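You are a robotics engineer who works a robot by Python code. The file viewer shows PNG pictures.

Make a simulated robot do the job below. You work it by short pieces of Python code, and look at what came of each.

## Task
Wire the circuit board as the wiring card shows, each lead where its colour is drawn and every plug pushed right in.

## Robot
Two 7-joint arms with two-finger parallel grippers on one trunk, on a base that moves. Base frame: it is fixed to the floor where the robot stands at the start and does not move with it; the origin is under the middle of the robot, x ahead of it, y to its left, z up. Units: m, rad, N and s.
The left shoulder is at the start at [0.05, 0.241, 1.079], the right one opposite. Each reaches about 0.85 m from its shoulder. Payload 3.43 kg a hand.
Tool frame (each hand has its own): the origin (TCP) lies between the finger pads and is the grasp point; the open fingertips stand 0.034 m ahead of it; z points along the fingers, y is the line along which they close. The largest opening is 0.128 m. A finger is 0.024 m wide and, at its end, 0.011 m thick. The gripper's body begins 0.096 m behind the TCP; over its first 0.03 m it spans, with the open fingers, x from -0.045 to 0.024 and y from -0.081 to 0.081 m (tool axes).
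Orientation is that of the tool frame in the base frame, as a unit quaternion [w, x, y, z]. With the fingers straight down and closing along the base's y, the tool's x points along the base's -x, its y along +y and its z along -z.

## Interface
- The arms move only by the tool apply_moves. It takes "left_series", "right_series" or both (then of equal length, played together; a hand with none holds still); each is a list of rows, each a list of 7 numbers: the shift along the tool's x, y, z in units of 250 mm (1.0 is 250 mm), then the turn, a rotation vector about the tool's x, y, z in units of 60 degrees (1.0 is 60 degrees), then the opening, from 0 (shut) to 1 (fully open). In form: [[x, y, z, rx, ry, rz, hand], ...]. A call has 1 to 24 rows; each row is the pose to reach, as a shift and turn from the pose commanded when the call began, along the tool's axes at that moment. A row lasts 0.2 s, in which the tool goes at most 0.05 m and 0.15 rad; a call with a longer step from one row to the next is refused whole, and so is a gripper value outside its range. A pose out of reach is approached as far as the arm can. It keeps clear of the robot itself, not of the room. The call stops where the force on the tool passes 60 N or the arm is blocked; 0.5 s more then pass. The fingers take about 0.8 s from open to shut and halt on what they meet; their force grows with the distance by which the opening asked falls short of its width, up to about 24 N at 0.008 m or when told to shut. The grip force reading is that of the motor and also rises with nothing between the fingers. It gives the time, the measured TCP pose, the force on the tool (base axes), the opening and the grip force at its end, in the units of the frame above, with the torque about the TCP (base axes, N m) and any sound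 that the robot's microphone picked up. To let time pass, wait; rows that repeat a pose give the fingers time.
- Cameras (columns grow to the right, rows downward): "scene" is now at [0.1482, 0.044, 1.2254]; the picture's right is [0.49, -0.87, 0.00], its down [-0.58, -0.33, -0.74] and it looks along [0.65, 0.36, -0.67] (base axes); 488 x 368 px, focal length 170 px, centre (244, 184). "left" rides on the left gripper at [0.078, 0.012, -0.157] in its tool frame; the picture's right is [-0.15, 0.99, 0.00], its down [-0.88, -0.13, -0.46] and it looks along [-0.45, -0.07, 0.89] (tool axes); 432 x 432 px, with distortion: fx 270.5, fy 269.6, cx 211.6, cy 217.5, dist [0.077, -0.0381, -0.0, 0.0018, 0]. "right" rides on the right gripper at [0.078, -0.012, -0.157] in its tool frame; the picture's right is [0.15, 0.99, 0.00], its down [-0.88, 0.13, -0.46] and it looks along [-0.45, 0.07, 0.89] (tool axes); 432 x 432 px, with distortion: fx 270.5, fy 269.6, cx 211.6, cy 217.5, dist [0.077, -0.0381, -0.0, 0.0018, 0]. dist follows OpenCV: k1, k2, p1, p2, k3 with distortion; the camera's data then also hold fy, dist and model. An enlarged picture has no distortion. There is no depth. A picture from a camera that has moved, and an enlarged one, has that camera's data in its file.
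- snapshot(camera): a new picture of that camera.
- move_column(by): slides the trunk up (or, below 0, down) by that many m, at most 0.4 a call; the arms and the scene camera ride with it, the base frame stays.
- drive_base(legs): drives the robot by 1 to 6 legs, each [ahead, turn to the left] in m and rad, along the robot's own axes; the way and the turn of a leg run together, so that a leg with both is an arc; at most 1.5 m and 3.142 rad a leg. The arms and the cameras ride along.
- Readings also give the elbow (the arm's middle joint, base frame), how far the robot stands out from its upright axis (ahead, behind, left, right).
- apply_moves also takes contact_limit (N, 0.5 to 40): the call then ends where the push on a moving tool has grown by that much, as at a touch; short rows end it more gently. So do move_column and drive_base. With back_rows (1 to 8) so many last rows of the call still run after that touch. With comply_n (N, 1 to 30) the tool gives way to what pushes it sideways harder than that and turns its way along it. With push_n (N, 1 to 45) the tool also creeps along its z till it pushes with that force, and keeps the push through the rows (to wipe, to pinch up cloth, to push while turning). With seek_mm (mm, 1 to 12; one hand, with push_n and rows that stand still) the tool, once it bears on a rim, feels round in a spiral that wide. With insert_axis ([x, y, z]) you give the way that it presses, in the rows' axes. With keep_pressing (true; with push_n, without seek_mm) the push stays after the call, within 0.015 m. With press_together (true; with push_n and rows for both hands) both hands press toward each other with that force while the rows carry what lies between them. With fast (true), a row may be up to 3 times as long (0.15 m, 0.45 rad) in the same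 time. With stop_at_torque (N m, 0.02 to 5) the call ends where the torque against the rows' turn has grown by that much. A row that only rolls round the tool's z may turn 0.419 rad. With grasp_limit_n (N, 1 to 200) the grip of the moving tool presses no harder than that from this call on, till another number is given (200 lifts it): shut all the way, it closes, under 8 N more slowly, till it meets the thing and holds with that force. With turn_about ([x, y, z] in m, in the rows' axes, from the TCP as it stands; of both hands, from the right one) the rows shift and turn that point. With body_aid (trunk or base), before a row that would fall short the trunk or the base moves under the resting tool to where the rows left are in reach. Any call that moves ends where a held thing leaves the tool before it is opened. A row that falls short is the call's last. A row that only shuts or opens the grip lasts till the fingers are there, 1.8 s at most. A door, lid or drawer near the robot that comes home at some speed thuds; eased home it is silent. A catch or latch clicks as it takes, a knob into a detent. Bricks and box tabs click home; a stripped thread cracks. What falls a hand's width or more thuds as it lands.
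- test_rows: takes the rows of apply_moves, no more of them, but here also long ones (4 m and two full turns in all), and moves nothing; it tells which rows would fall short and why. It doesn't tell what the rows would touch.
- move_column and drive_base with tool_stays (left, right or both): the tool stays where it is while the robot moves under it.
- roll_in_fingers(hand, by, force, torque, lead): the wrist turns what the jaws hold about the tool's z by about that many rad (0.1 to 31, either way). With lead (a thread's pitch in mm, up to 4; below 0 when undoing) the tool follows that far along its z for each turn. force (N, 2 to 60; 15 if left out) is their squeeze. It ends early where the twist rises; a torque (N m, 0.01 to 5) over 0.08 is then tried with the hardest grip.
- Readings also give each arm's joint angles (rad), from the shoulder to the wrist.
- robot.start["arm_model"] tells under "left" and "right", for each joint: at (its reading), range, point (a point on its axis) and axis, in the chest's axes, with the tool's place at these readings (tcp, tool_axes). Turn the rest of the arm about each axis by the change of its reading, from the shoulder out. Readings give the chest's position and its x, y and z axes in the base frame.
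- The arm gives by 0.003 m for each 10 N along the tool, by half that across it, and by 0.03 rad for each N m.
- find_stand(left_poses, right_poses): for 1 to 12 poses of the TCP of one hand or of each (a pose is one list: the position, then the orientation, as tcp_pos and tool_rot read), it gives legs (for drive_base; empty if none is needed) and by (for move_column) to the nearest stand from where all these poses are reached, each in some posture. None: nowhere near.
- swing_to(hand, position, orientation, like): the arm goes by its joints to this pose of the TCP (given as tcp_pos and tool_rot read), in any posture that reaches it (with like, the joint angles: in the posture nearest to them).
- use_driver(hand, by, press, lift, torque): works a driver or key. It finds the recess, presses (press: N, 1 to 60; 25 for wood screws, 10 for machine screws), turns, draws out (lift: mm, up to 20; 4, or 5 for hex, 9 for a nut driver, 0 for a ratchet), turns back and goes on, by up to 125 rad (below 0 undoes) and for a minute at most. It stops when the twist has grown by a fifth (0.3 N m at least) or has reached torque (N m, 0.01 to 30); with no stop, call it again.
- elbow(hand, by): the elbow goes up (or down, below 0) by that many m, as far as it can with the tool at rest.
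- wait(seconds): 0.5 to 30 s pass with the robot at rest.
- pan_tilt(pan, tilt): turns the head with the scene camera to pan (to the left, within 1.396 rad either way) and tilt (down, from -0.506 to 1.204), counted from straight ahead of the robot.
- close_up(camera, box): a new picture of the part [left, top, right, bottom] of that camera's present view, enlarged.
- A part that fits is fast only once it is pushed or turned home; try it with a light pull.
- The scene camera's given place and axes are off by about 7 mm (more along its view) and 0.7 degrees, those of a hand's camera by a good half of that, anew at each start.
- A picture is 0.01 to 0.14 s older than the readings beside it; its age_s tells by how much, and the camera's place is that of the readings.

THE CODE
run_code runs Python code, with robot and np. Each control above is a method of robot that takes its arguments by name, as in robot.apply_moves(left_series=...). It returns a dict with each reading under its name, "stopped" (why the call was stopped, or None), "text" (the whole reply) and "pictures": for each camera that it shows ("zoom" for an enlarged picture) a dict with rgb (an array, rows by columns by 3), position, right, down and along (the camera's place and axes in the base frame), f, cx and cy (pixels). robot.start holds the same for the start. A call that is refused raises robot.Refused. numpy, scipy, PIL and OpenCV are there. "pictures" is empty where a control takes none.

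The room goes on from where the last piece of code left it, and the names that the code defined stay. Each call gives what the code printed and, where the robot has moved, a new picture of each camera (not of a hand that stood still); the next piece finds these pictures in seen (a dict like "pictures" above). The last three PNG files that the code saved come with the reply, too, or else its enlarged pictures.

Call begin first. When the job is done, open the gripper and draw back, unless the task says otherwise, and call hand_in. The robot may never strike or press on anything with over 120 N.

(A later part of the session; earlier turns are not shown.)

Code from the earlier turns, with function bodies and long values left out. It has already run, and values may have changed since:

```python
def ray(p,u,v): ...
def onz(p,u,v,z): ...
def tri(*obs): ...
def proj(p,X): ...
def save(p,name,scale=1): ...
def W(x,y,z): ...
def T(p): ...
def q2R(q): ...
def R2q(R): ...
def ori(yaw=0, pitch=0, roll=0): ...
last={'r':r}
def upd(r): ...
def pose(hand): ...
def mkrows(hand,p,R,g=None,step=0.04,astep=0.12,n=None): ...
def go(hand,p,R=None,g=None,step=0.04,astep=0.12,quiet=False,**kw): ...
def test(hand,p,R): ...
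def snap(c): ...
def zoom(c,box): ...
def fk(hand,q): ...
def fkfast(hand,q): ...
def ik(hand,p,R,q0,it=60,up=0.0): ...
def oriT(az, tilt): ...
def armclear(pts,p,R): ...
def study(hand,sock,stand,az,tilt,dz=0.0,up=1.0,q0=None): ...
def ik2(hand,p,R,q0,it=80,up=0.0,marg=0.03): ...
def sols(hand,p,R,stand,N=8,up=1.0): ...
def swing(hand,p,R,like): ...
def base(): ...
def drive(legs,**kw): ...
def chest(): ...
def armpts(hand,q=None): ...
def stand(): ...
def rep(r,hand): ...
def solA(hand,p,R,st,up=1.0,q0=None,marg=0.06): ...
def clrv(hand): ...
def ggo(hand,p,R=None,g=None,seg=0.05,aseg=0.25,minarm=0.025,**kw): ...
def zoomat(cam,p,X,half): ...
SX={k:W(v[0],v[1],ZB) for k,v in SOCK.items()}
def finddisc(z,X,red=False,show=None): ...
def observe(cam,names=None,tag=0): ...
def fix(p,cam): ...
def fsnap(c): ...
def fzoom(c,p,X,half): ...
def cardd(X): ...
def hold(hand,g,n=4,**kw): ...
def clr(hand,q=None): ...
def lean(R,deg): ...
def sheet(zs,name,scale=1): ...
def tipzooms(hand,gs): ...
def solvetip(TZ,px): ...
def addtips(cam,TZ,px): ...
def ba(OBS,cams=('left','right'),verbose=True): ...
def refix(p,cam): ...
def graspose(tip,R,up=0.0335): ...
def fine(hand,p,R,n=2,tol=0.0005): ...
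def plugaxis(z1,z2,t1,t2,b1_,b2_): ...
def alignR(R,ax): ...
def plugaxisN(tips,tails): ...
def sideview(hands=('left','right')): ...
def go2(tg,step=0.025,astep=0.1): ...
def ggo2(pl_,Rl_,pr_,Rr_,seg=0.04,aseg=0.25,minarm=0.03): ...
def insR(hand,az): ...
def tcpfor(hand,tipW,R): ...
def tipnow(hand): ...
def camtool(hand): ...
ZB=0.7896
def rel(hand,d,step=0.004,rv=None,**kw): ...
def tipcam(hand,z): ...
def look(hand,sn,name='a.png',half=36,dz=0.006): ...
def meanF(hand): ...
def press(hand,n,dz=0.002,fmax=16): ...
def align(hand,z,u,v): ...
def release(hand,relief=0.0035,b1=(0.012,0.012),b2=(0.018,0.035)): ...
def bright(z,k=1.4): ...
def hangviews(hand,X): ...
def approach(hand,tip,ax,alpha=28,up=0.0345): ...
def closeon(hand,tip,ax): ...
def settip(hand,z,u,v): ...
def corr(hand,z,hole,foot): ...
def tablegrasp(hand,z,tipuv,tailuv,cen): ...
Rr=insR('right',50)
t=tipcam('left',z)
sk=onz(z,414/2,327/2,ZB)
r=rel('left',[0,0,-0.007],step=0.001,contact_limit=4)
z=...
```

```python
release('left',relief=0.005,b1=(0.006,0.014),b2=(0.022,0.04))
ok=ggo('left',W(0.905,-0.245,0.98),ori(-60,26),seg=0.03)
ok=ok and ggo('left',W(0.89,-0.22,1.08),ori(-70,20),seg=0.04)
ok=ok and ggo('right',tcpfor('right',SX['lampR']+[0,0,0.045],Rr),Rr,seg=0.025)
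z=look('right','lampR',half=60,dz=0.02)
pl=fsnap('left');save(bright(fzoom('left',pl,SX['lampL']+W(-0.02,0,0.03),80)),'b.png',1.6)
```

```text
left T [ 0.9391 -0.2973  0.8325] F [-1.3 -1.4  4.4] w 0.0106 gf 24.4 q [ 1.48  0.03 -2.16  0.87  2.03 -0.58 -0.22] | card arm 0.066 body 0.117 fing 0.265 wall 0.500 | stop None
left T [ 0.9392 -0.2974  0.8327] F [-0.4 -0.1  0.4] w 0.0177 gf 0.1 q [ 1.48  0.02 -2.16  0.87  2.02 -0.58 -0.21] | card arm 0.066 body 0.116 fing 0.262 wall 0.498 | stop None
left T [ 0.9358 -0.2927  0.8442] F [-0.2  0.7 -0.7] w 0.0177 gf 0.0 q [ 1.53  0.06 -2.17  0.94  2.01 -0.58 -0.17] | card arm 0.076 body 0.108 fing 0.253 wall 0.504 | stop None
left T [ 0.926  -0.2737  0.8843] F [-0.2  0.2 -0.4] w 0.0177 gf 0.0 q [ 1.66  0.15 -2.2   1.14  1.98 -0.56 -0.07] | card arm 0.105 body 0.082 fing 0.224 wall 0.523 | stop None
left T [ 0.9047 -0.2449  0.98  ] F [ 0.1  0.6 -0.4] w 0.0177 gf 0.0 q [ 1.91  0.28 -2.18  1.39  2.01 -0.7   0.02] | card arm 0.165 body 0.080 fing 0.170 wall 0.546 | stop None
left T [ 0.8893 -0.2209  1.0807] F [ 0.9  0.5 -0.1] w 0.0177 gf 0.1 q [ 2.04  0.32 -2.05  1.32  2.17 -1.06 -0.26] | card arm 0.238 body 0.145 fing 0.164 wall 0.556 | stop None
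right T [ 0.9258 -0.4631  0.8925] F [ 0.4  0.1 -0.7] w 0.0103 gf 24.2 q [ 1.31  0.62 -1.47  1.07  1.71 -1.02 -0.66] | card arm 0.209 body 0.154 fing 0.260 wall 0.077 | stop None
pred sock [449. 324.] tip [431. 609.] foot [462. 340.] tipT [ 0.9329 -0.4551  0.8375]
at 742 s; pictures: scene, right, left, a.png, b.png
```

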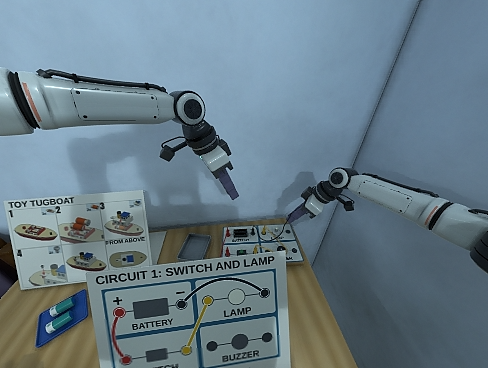

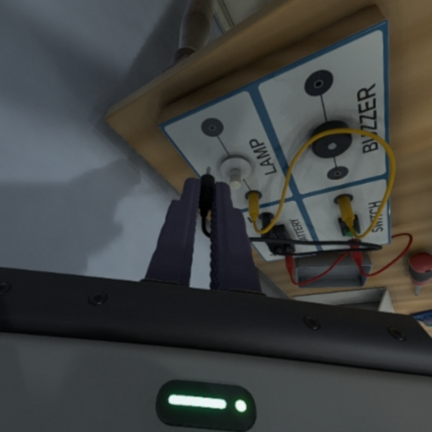

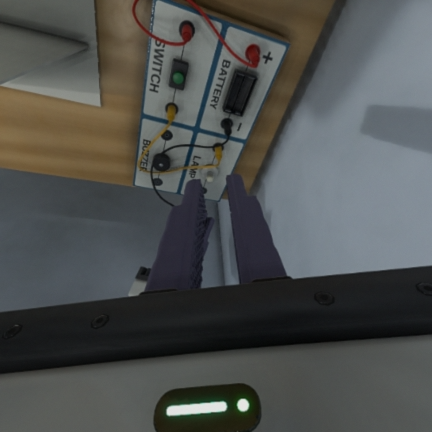

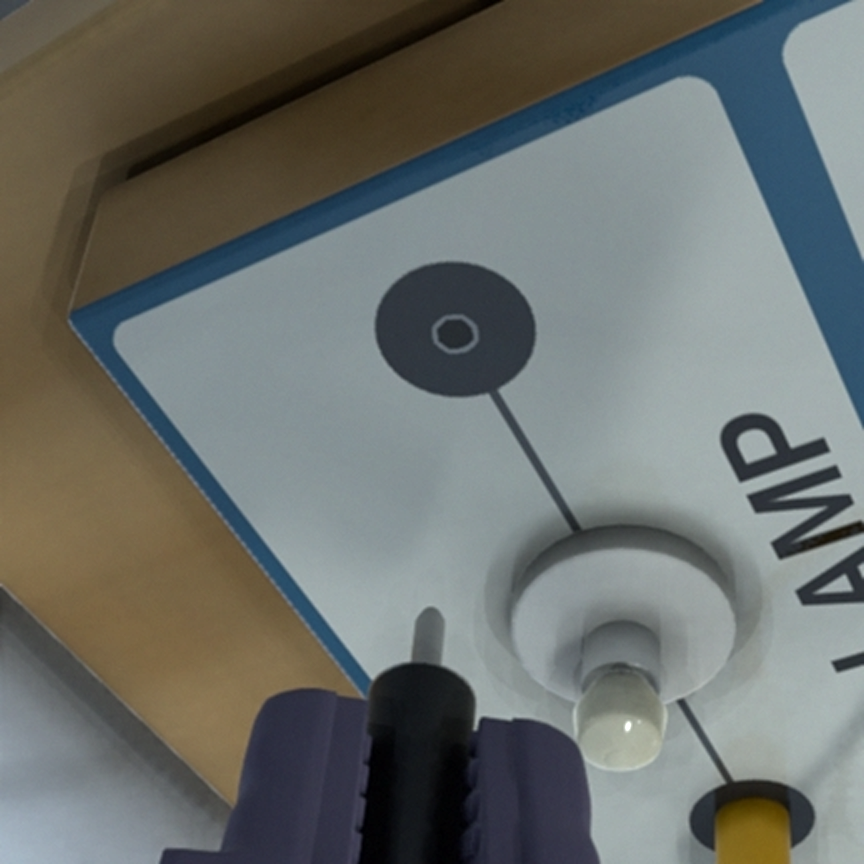

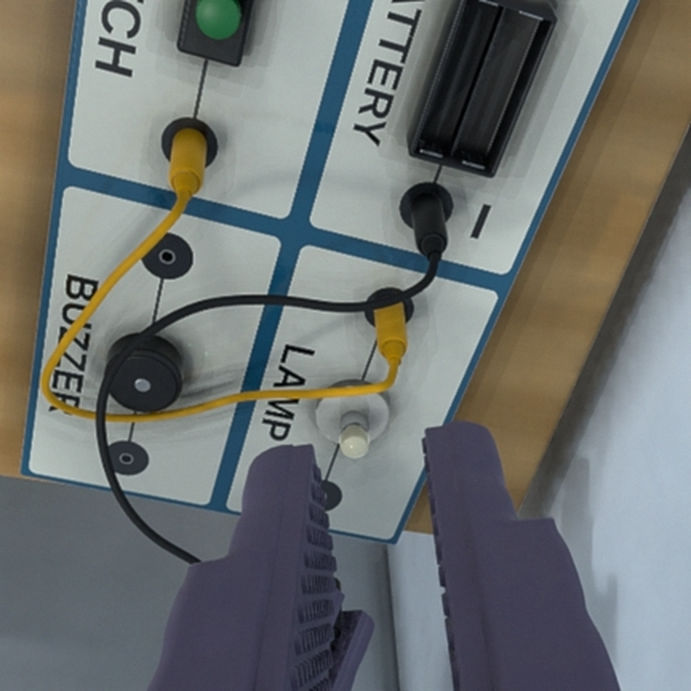

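```python
t=tipcam('right',z);sk=onz(z,455/2,334/2,ZB)
rel('right',sk+[0,0,0.006]-t,step=0.005)
z=look('right','lampR')
```

```text
right T [ 0.926  -0.4655  0.8511] F [0.7 1.  0. ] w 0.0103 gf 24.1 q [ 1.24  0.57 -1.48  0.99  1.72 -0.95 -0.73] | card arm 0.196 body 0.151 fing 0.276 wall 0.088 | stop None
pred sock [441. 364.] tip [441. 448.] foot [449. 384.] tipT [ 0.9336 -0.4561  0.7958]
at 744 s; pictures: scene, right, a.png
```

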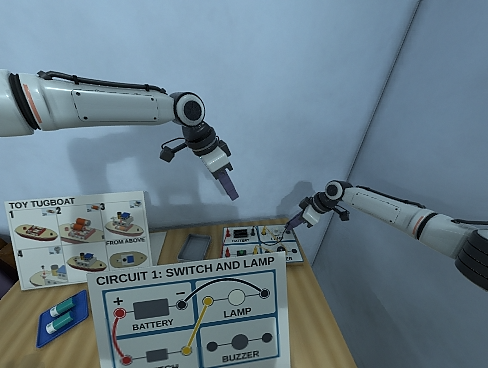

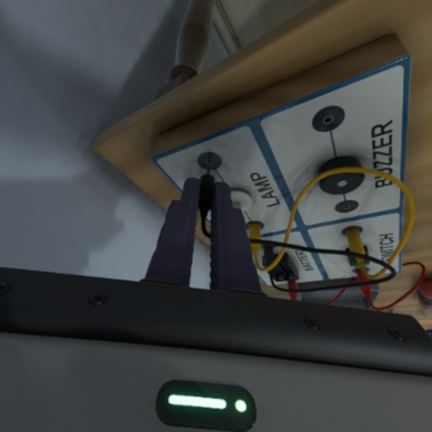

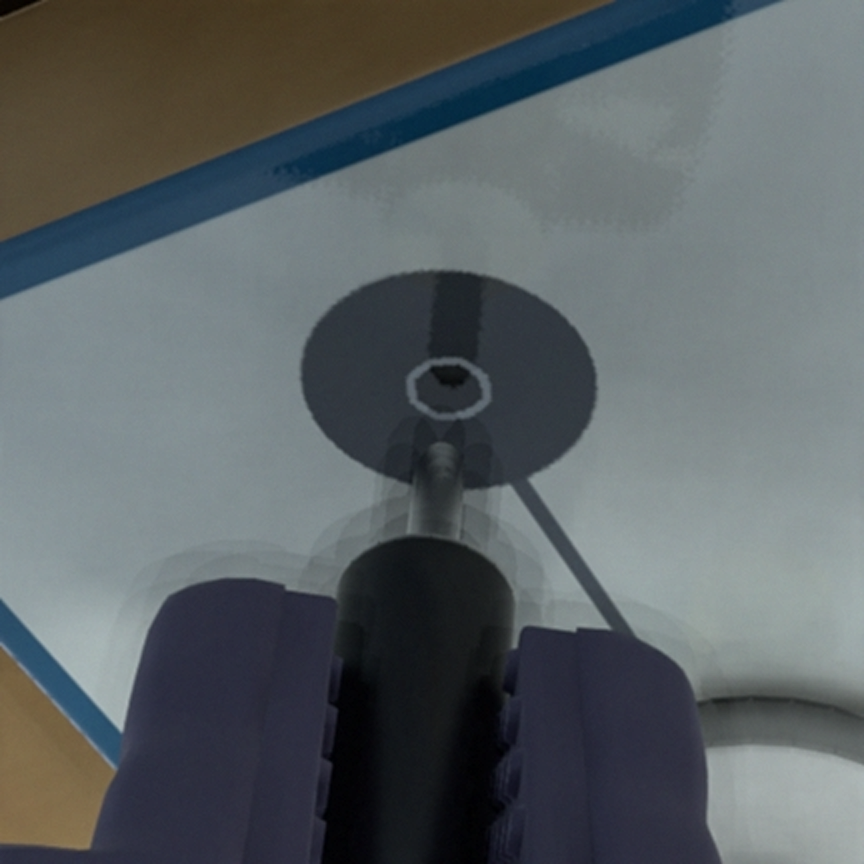

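```python
corr('right',z,(449,388),(446,413))
z=look('right','lampR')
```

```text
[-1.4621 -1.8785  0.    ]
right T [ 0.9259 -0.467   0.8514] F [0.1 0.1 0. ] w 0.0103 gf 24.3 q [ 1.24  0.58 -1.48  1.    1.72 -0.95 -0.73] | card arm 0.197 body 0.151 fing 0.276 wall 0.086 | stop None
pred sock [439. 367.] tip [454. 412.] foot [460. 355.] tipT [ 0.9312 -0.4581  0.7951]
at 745 s; pictures: scene, a.png
```

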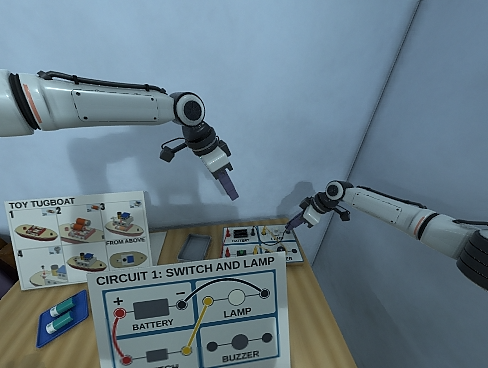

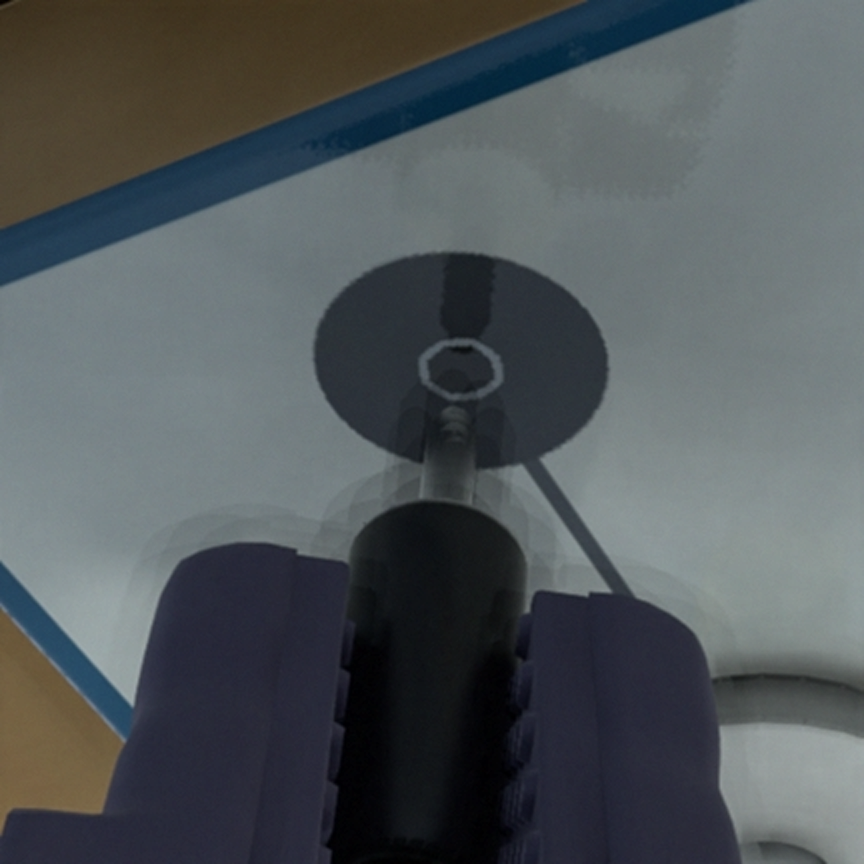

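```python
corr('right',z,(461,369),(458,378))
r=rel('right',[0,0,-0.007],step=0.001,contact_limit=4)
z=look('right','lampR')
if not r['stopped']:
    press('right',10,dz=0.002,fmax=11)
    z=look('right','lampR',name='b.png')
```

```text
[-0.6451 -0.6136  0.    ]
right T [ 0.9244 -0.4678  0.8512] F [ 0.3  0.3 -0.4] w 0.0103 gf 23.9 q [ 1.23  0.58 -1.48  0.99  1.72 -0.95 -0.73] | card arm 0.198 body 0.152 fing 0.277 wall 0.086 | stop None
right T [ 0.9242 -0.4672  0.8431] F [0.7 1.  0.8] w 0.0103 gf 24.7 q [ 1.22  0.57 -1.47  0.98  1.72 -0.94 -0.75] | card arm 0.197 body 0.153 fing 0.279 wall 0.089 | stop None
pred sock [438. 364.] tip [466. 340.] foot [463. 363.] tipT [ 0.9315 -0.4571  0.7874]
tip depth 2.2 F [0.5 1.5 1.5] arm 0.196 None []
tip depth 5.3 F [1.  2.2 1.7] arm 0.196 None []
tip depth 6.8 F [2.2 2.5 3.3] arm 0.196 None []
tip depth 7.0 F [0.3 2.1 4.9] arm 0.196 None []
tip depth 9.3 F [-1.2  2.3  7. ] arm 0.195 None []
tip depth 10.9 F [-0.9  2.8  5.6] arm 0.196 None []
tip depth 13.2 F [-1.1  3.2  6.3] arm 0.194 None ['heard: snap']
tip depth 12.5 F [-0.7  2.1  9.1] arm 0.195 None []
tip depth 12.5 F [-3.6  1.3 12.6] arm 0.195 None []
pred sock [443. 366.] tip [465. 220.] foot [450. 357.] tipT [ 0.9321 -0.4584  0.7771]
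at 755 s; pictures: scene, right, a.png, b.png
```

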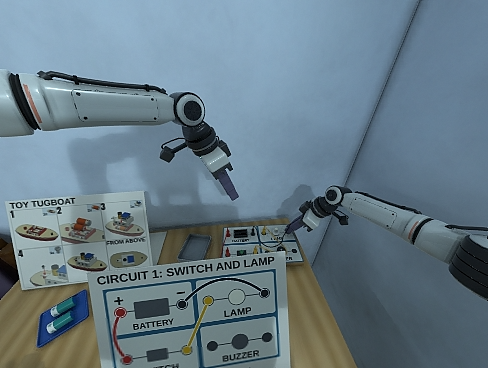

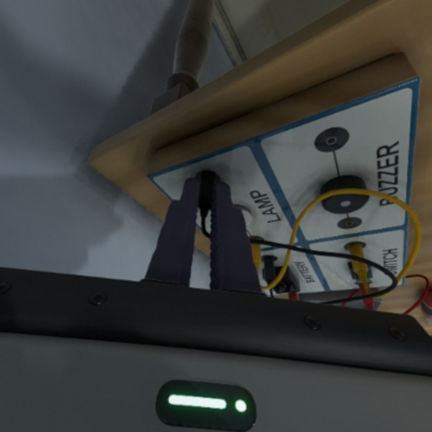

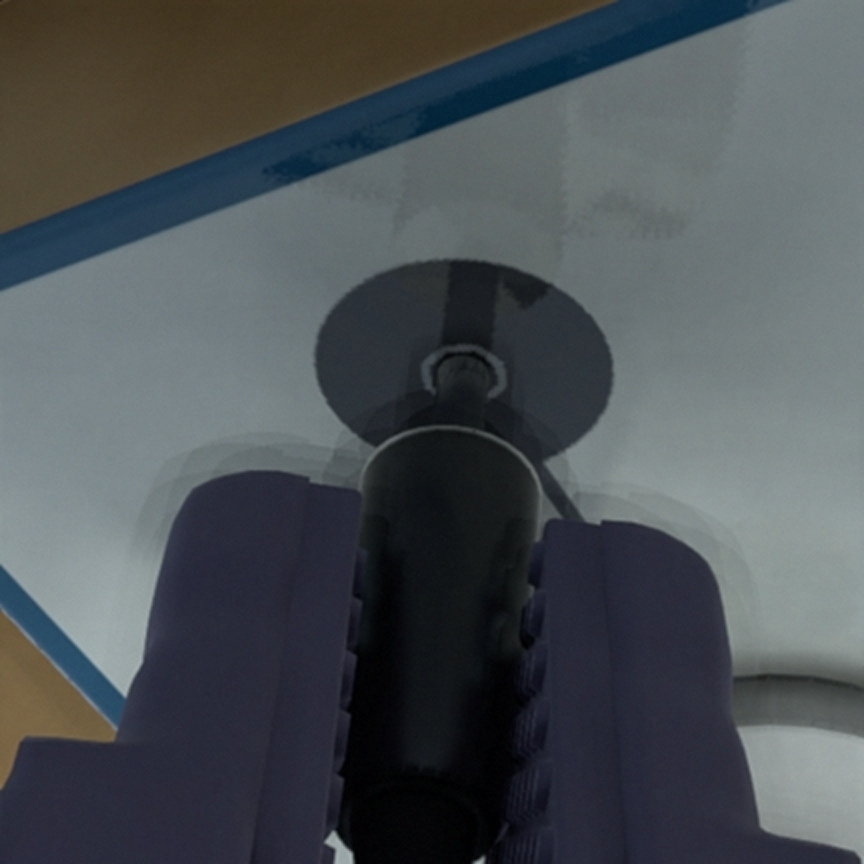

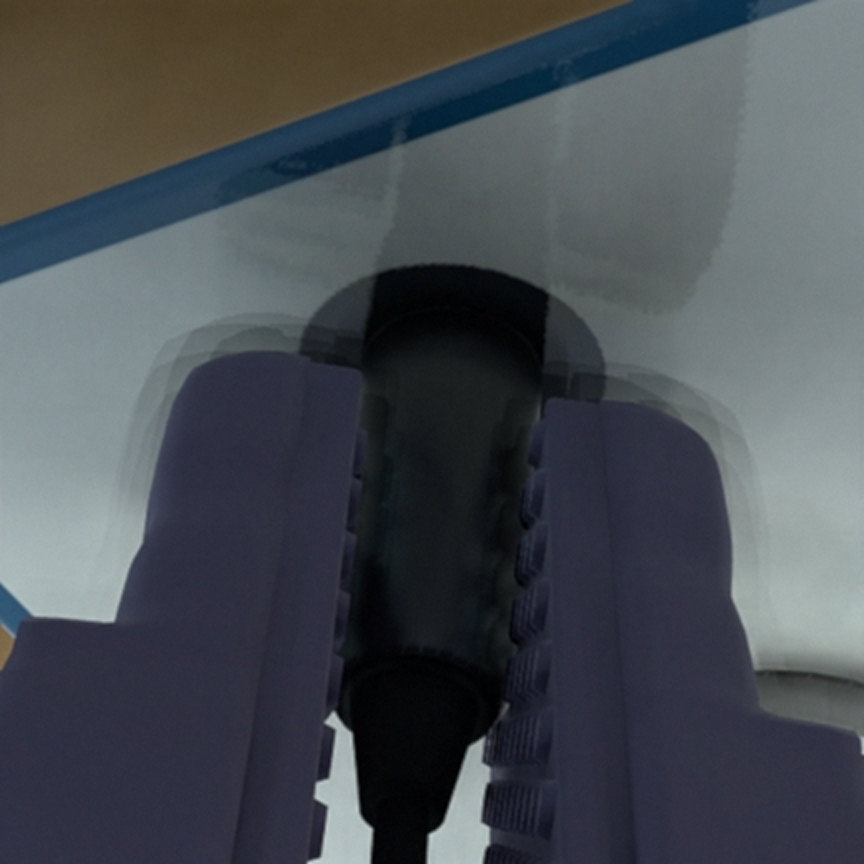

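```python
release('right',relief=0.005)
pr=fsnap('right');zr=fzoom('right',pr,SX['lampR']+[0,0,0.015],30)
ok=ggo('right',W(0.915,-0.47,0.97),ori(55,22),seg=0.03)
ok=ok and ggo('left',W(0.88,-0.10,1.1),ori(-70,20),seg=0.04)
ok=ok and ggo('right',W(0.91,-0.40,0.99),ori(60,20),seg=0.03,g=1.0)
hold('left',1.0,5)
pr=fsnap('right');ims=[]
for sn in['plus','swL','swR','lampL','minus','lampR']:
    ims.append(bright(fzoom('right',pr,SX[sn]+[0,0,0.015],30),1.7)['rgb'])
save(np.vstack([np.hstack(ims[:3]),np.hstack(ims[3:])]),'a.png')
pl=fsnap('left');zz=bright(fzoom('left',pl,(SX['minus']+SX['swR'])/2+W(0,0.01,0.02),95),1.5);save(zz,'b.png',2.2)
```

```text
right T [ 0.9251 -0.4669  0.8322] F [2.4 2.2 4. ] w 0.0103 gf 24.7 q [ 1.2   0.56 -1.46  0.95  1.72 -0.92 -0.77] | card arm 0.197 body 0.156 fing 0.285 wall 0.090 | stop None
right T [ 0.9251 -0.4671  0.8323] F [0.2 0.4 0.3] w 0.018 gf 0.1 q [ 1.2   0.56 -1.46  0.96  1.72 -0.92 -0.77] | card arm 0.197 body 0.157 fing 0.282 wall 0.089 | stop None
right T [ 0.9161 -0.4779  0.8429] F [-0.3 -0.  -1.2] w 0.018 gf 0.1 q [ 1.2   0.61 -1.46  1.02  1.71 -0.94 -0.75] | card arm 0.206 body 0.155 fing 0.276 wall 0.077 | stop None
right T [ 0.9049 -0.4911  0.8775] F [ 0.4 -0.1 -0.1] w 0.018 gf 0.0 q [ 1.25  0.7  -1.44  1.14  1.7  -1.   -0.7 ] | card arm 0.224 body 0.156 fing 0.260 wall 0.055 | stop None
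right T [ 0.9142 -0.4694  0.9689] F [ 1.1 -0.3 -0.4] w 0.018 gf 0.1 q [ 1.46  0.62 -1.46  1.1   1.7  -1.26 -0.65] | card arm 0.239 body 0.154 fing 0.227 wall 0.076 | stop None
left T [ 0.8796 -0.098   1.098 ] F [ 0.3 -1.4 -0.5] w 0.0177 gf 0.1 q [ 2.14  0.66 -2.08  1.54  2.14 -1.13 -0.38] | card arm 0.255 body 0.158 fing 0.155 wall 0.678 | stop None
right T [ 0.9094 -0.3994  0.9905] F [-0.2 -0.2  0. ] w 0.1274 gf 0.1 q [ 1.49  0.5  -1.47  1.15  1.66 -1.3  -0.56] | card arm 0.211 body 0.115 fing 0.136 wall 0.104 | stop None
left T [ 0.8787 -0.1006  1.1   ] F [-0.3  1.1 -0.5] w 0.1279 gf 0.1 q [ 2.12  0.66 -2.09  1.55  2.13 -1.12 -0.39] | card arm 0.258 body 0.159 fing 0.106 wall 0.677 | stop None
at 773 s; pictures: scene, right, left, a.png, b.png
```

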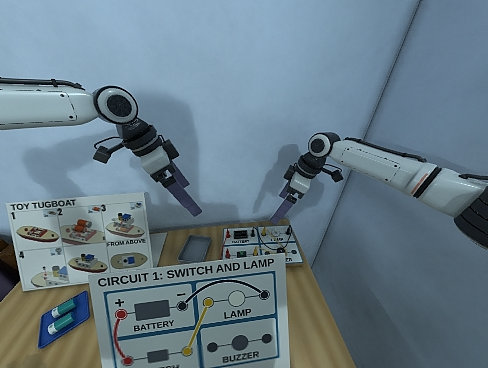

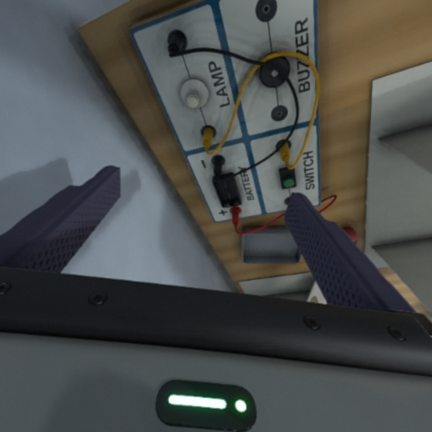

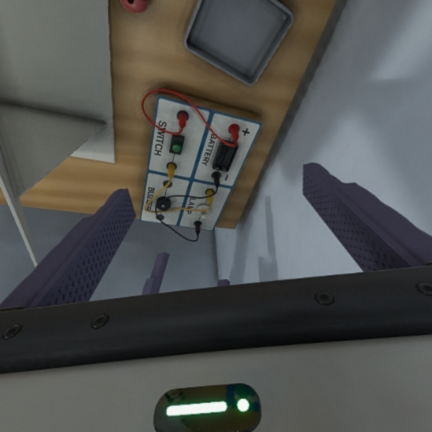

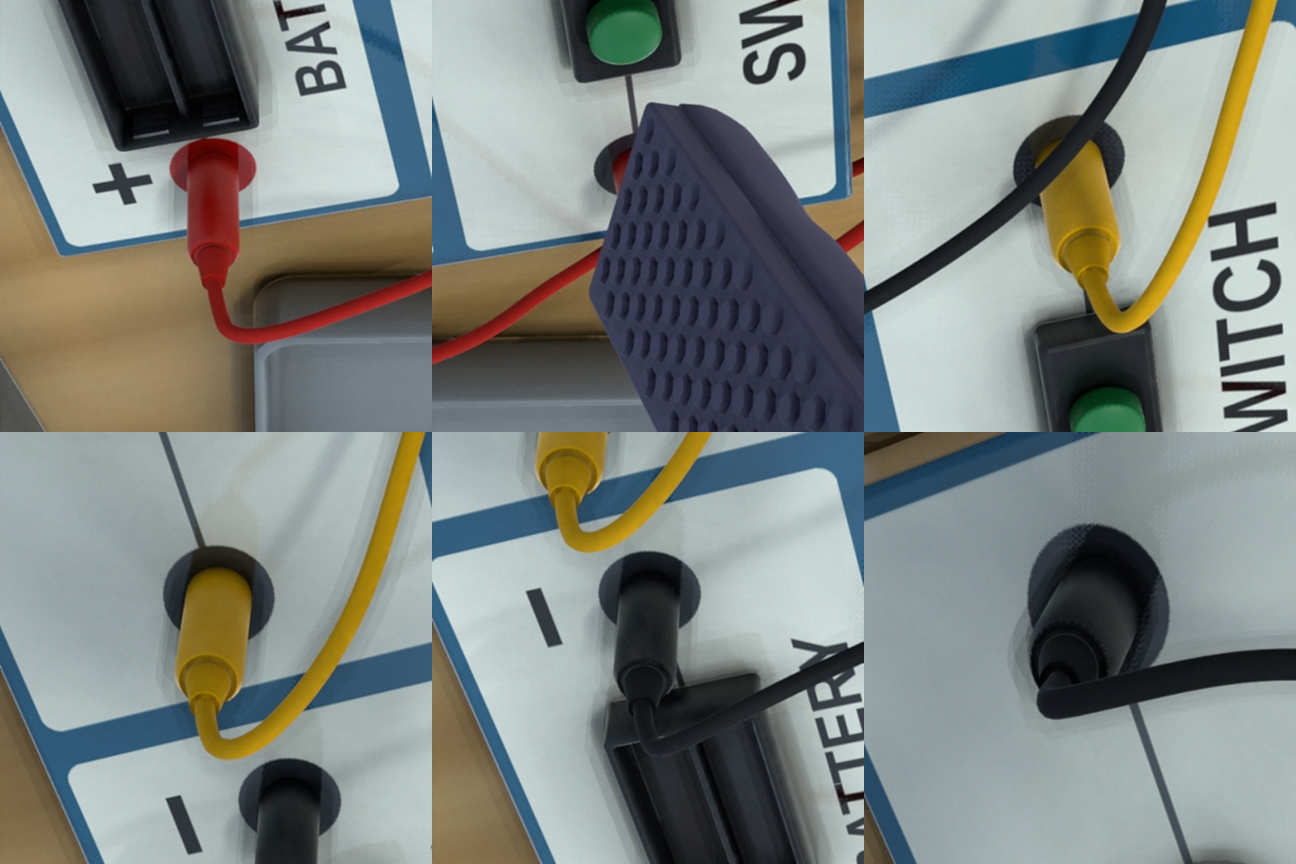

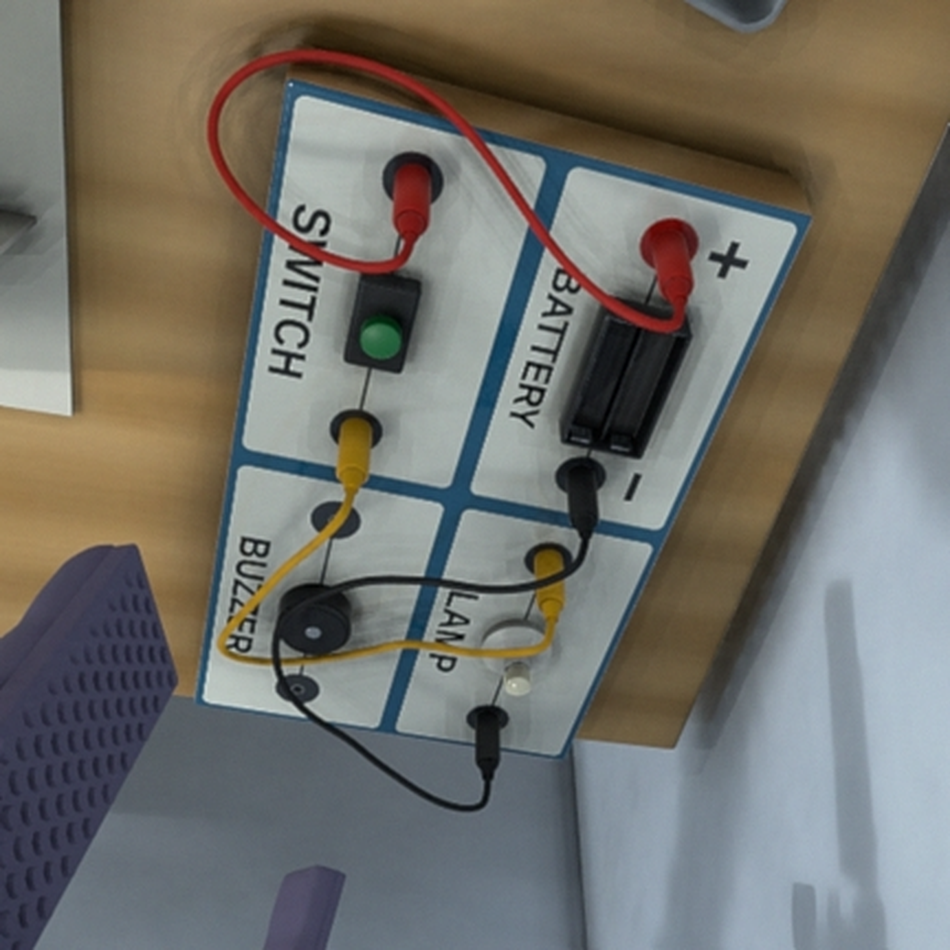

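```python
ok=ggo('right',W(0.89,-0.37,1.21),ori(40,22),seg=0.04)
ok=ok and ggo('left',W(0.84,-0.04,1.22),ori(-50,18),seg=0.04)
if ok:
    drive([[0,np.radians(8)]]);drive([[-0.13,0]])
upd(robot.wait(seconds=3))
pr=fsnap('right');za=bright(fzoom('right',pr,(SX['minus']+SX['swR'])/2+W(0,-0.02,0.02),90),1.5)
save(za,'a.png',2.2)
save(zoom('scene',[30,150,380,368]),'b.png',2.4)
print(last['r']['left_width'],last['r']['right_width'],clr('left'),clr('right'))
```

```text
right T [ 0.891  -0.3709  1.2109] F [0.7 0.2 1.2] w 0.1274 gf 0.1 q [ 1.86  0.45 -1.37  1.2   1.72 -1.58 -0.03] | card arm 0.322 body 0.266 fing 0.196 wall 0.120 | stop None
left T [ 0.8392 -0.0392  1.2207] F [-0.3 -0.1  0.5] w 0.1279 gf 0.1 q [ 2.46  0.77 -2.11  1.62  2.18 -1.37 -0.02] | card arm 0.297 body 0.272 fing 0.170 wall 0.716 | stop None
base (np.float64(0.3216), np.float64(-0.1793), np.float64(-0.07), 1.2233) None []
base (np.float64(0.1898), np.float64(-0.1811), np.float64(-0.18), 1.2236) None []
0.1279 0.1274 card arm 0.373 body 0.279 fing 0.157 wall 0.779 card arm 0.320 body 0.261 fing 0.147 wall 0.160
at 788 s; pictures: scene, right, left, a.png, b.png
```

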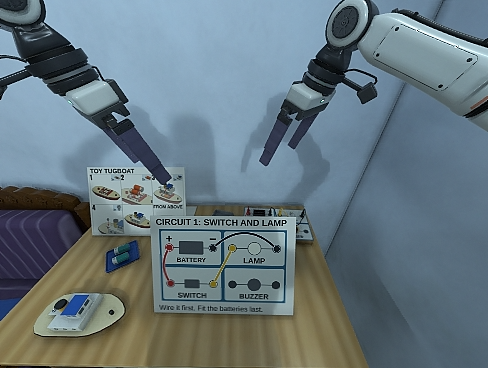

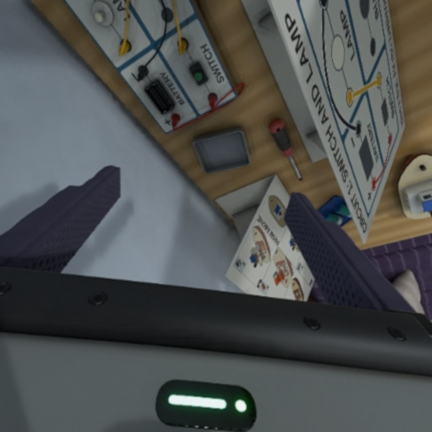

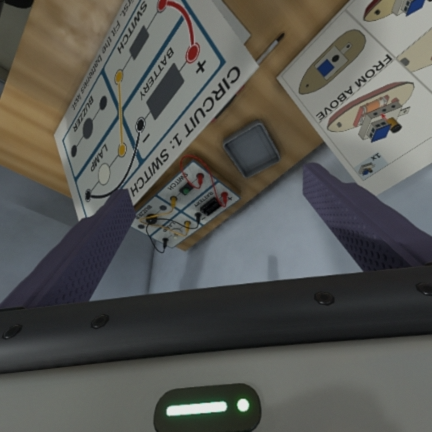

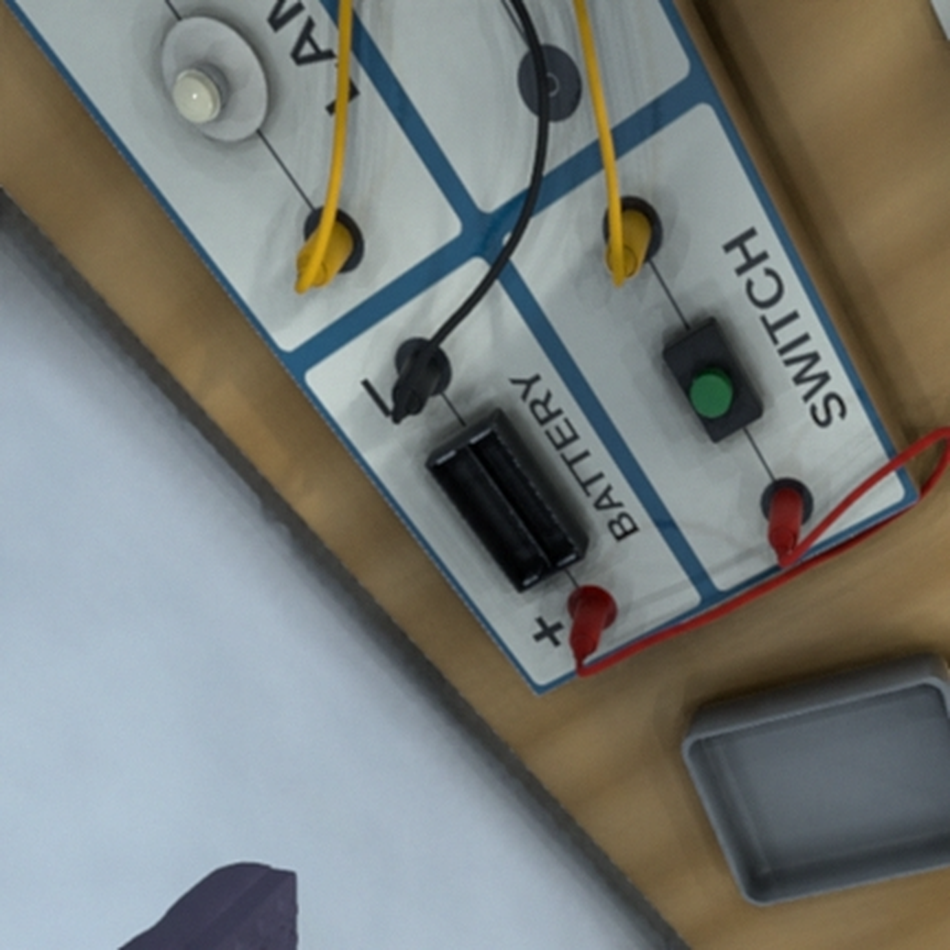

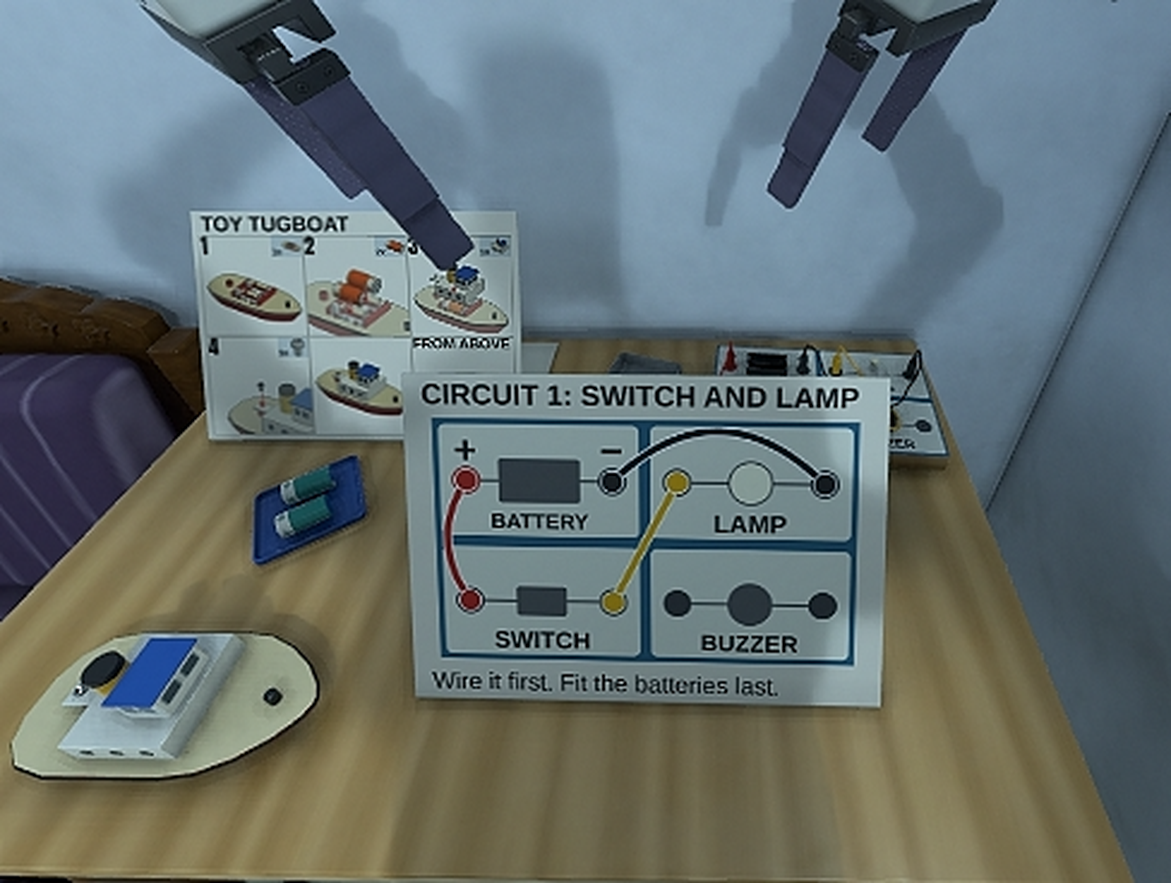

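Request:
hand_in()

```text
Handed in.
```

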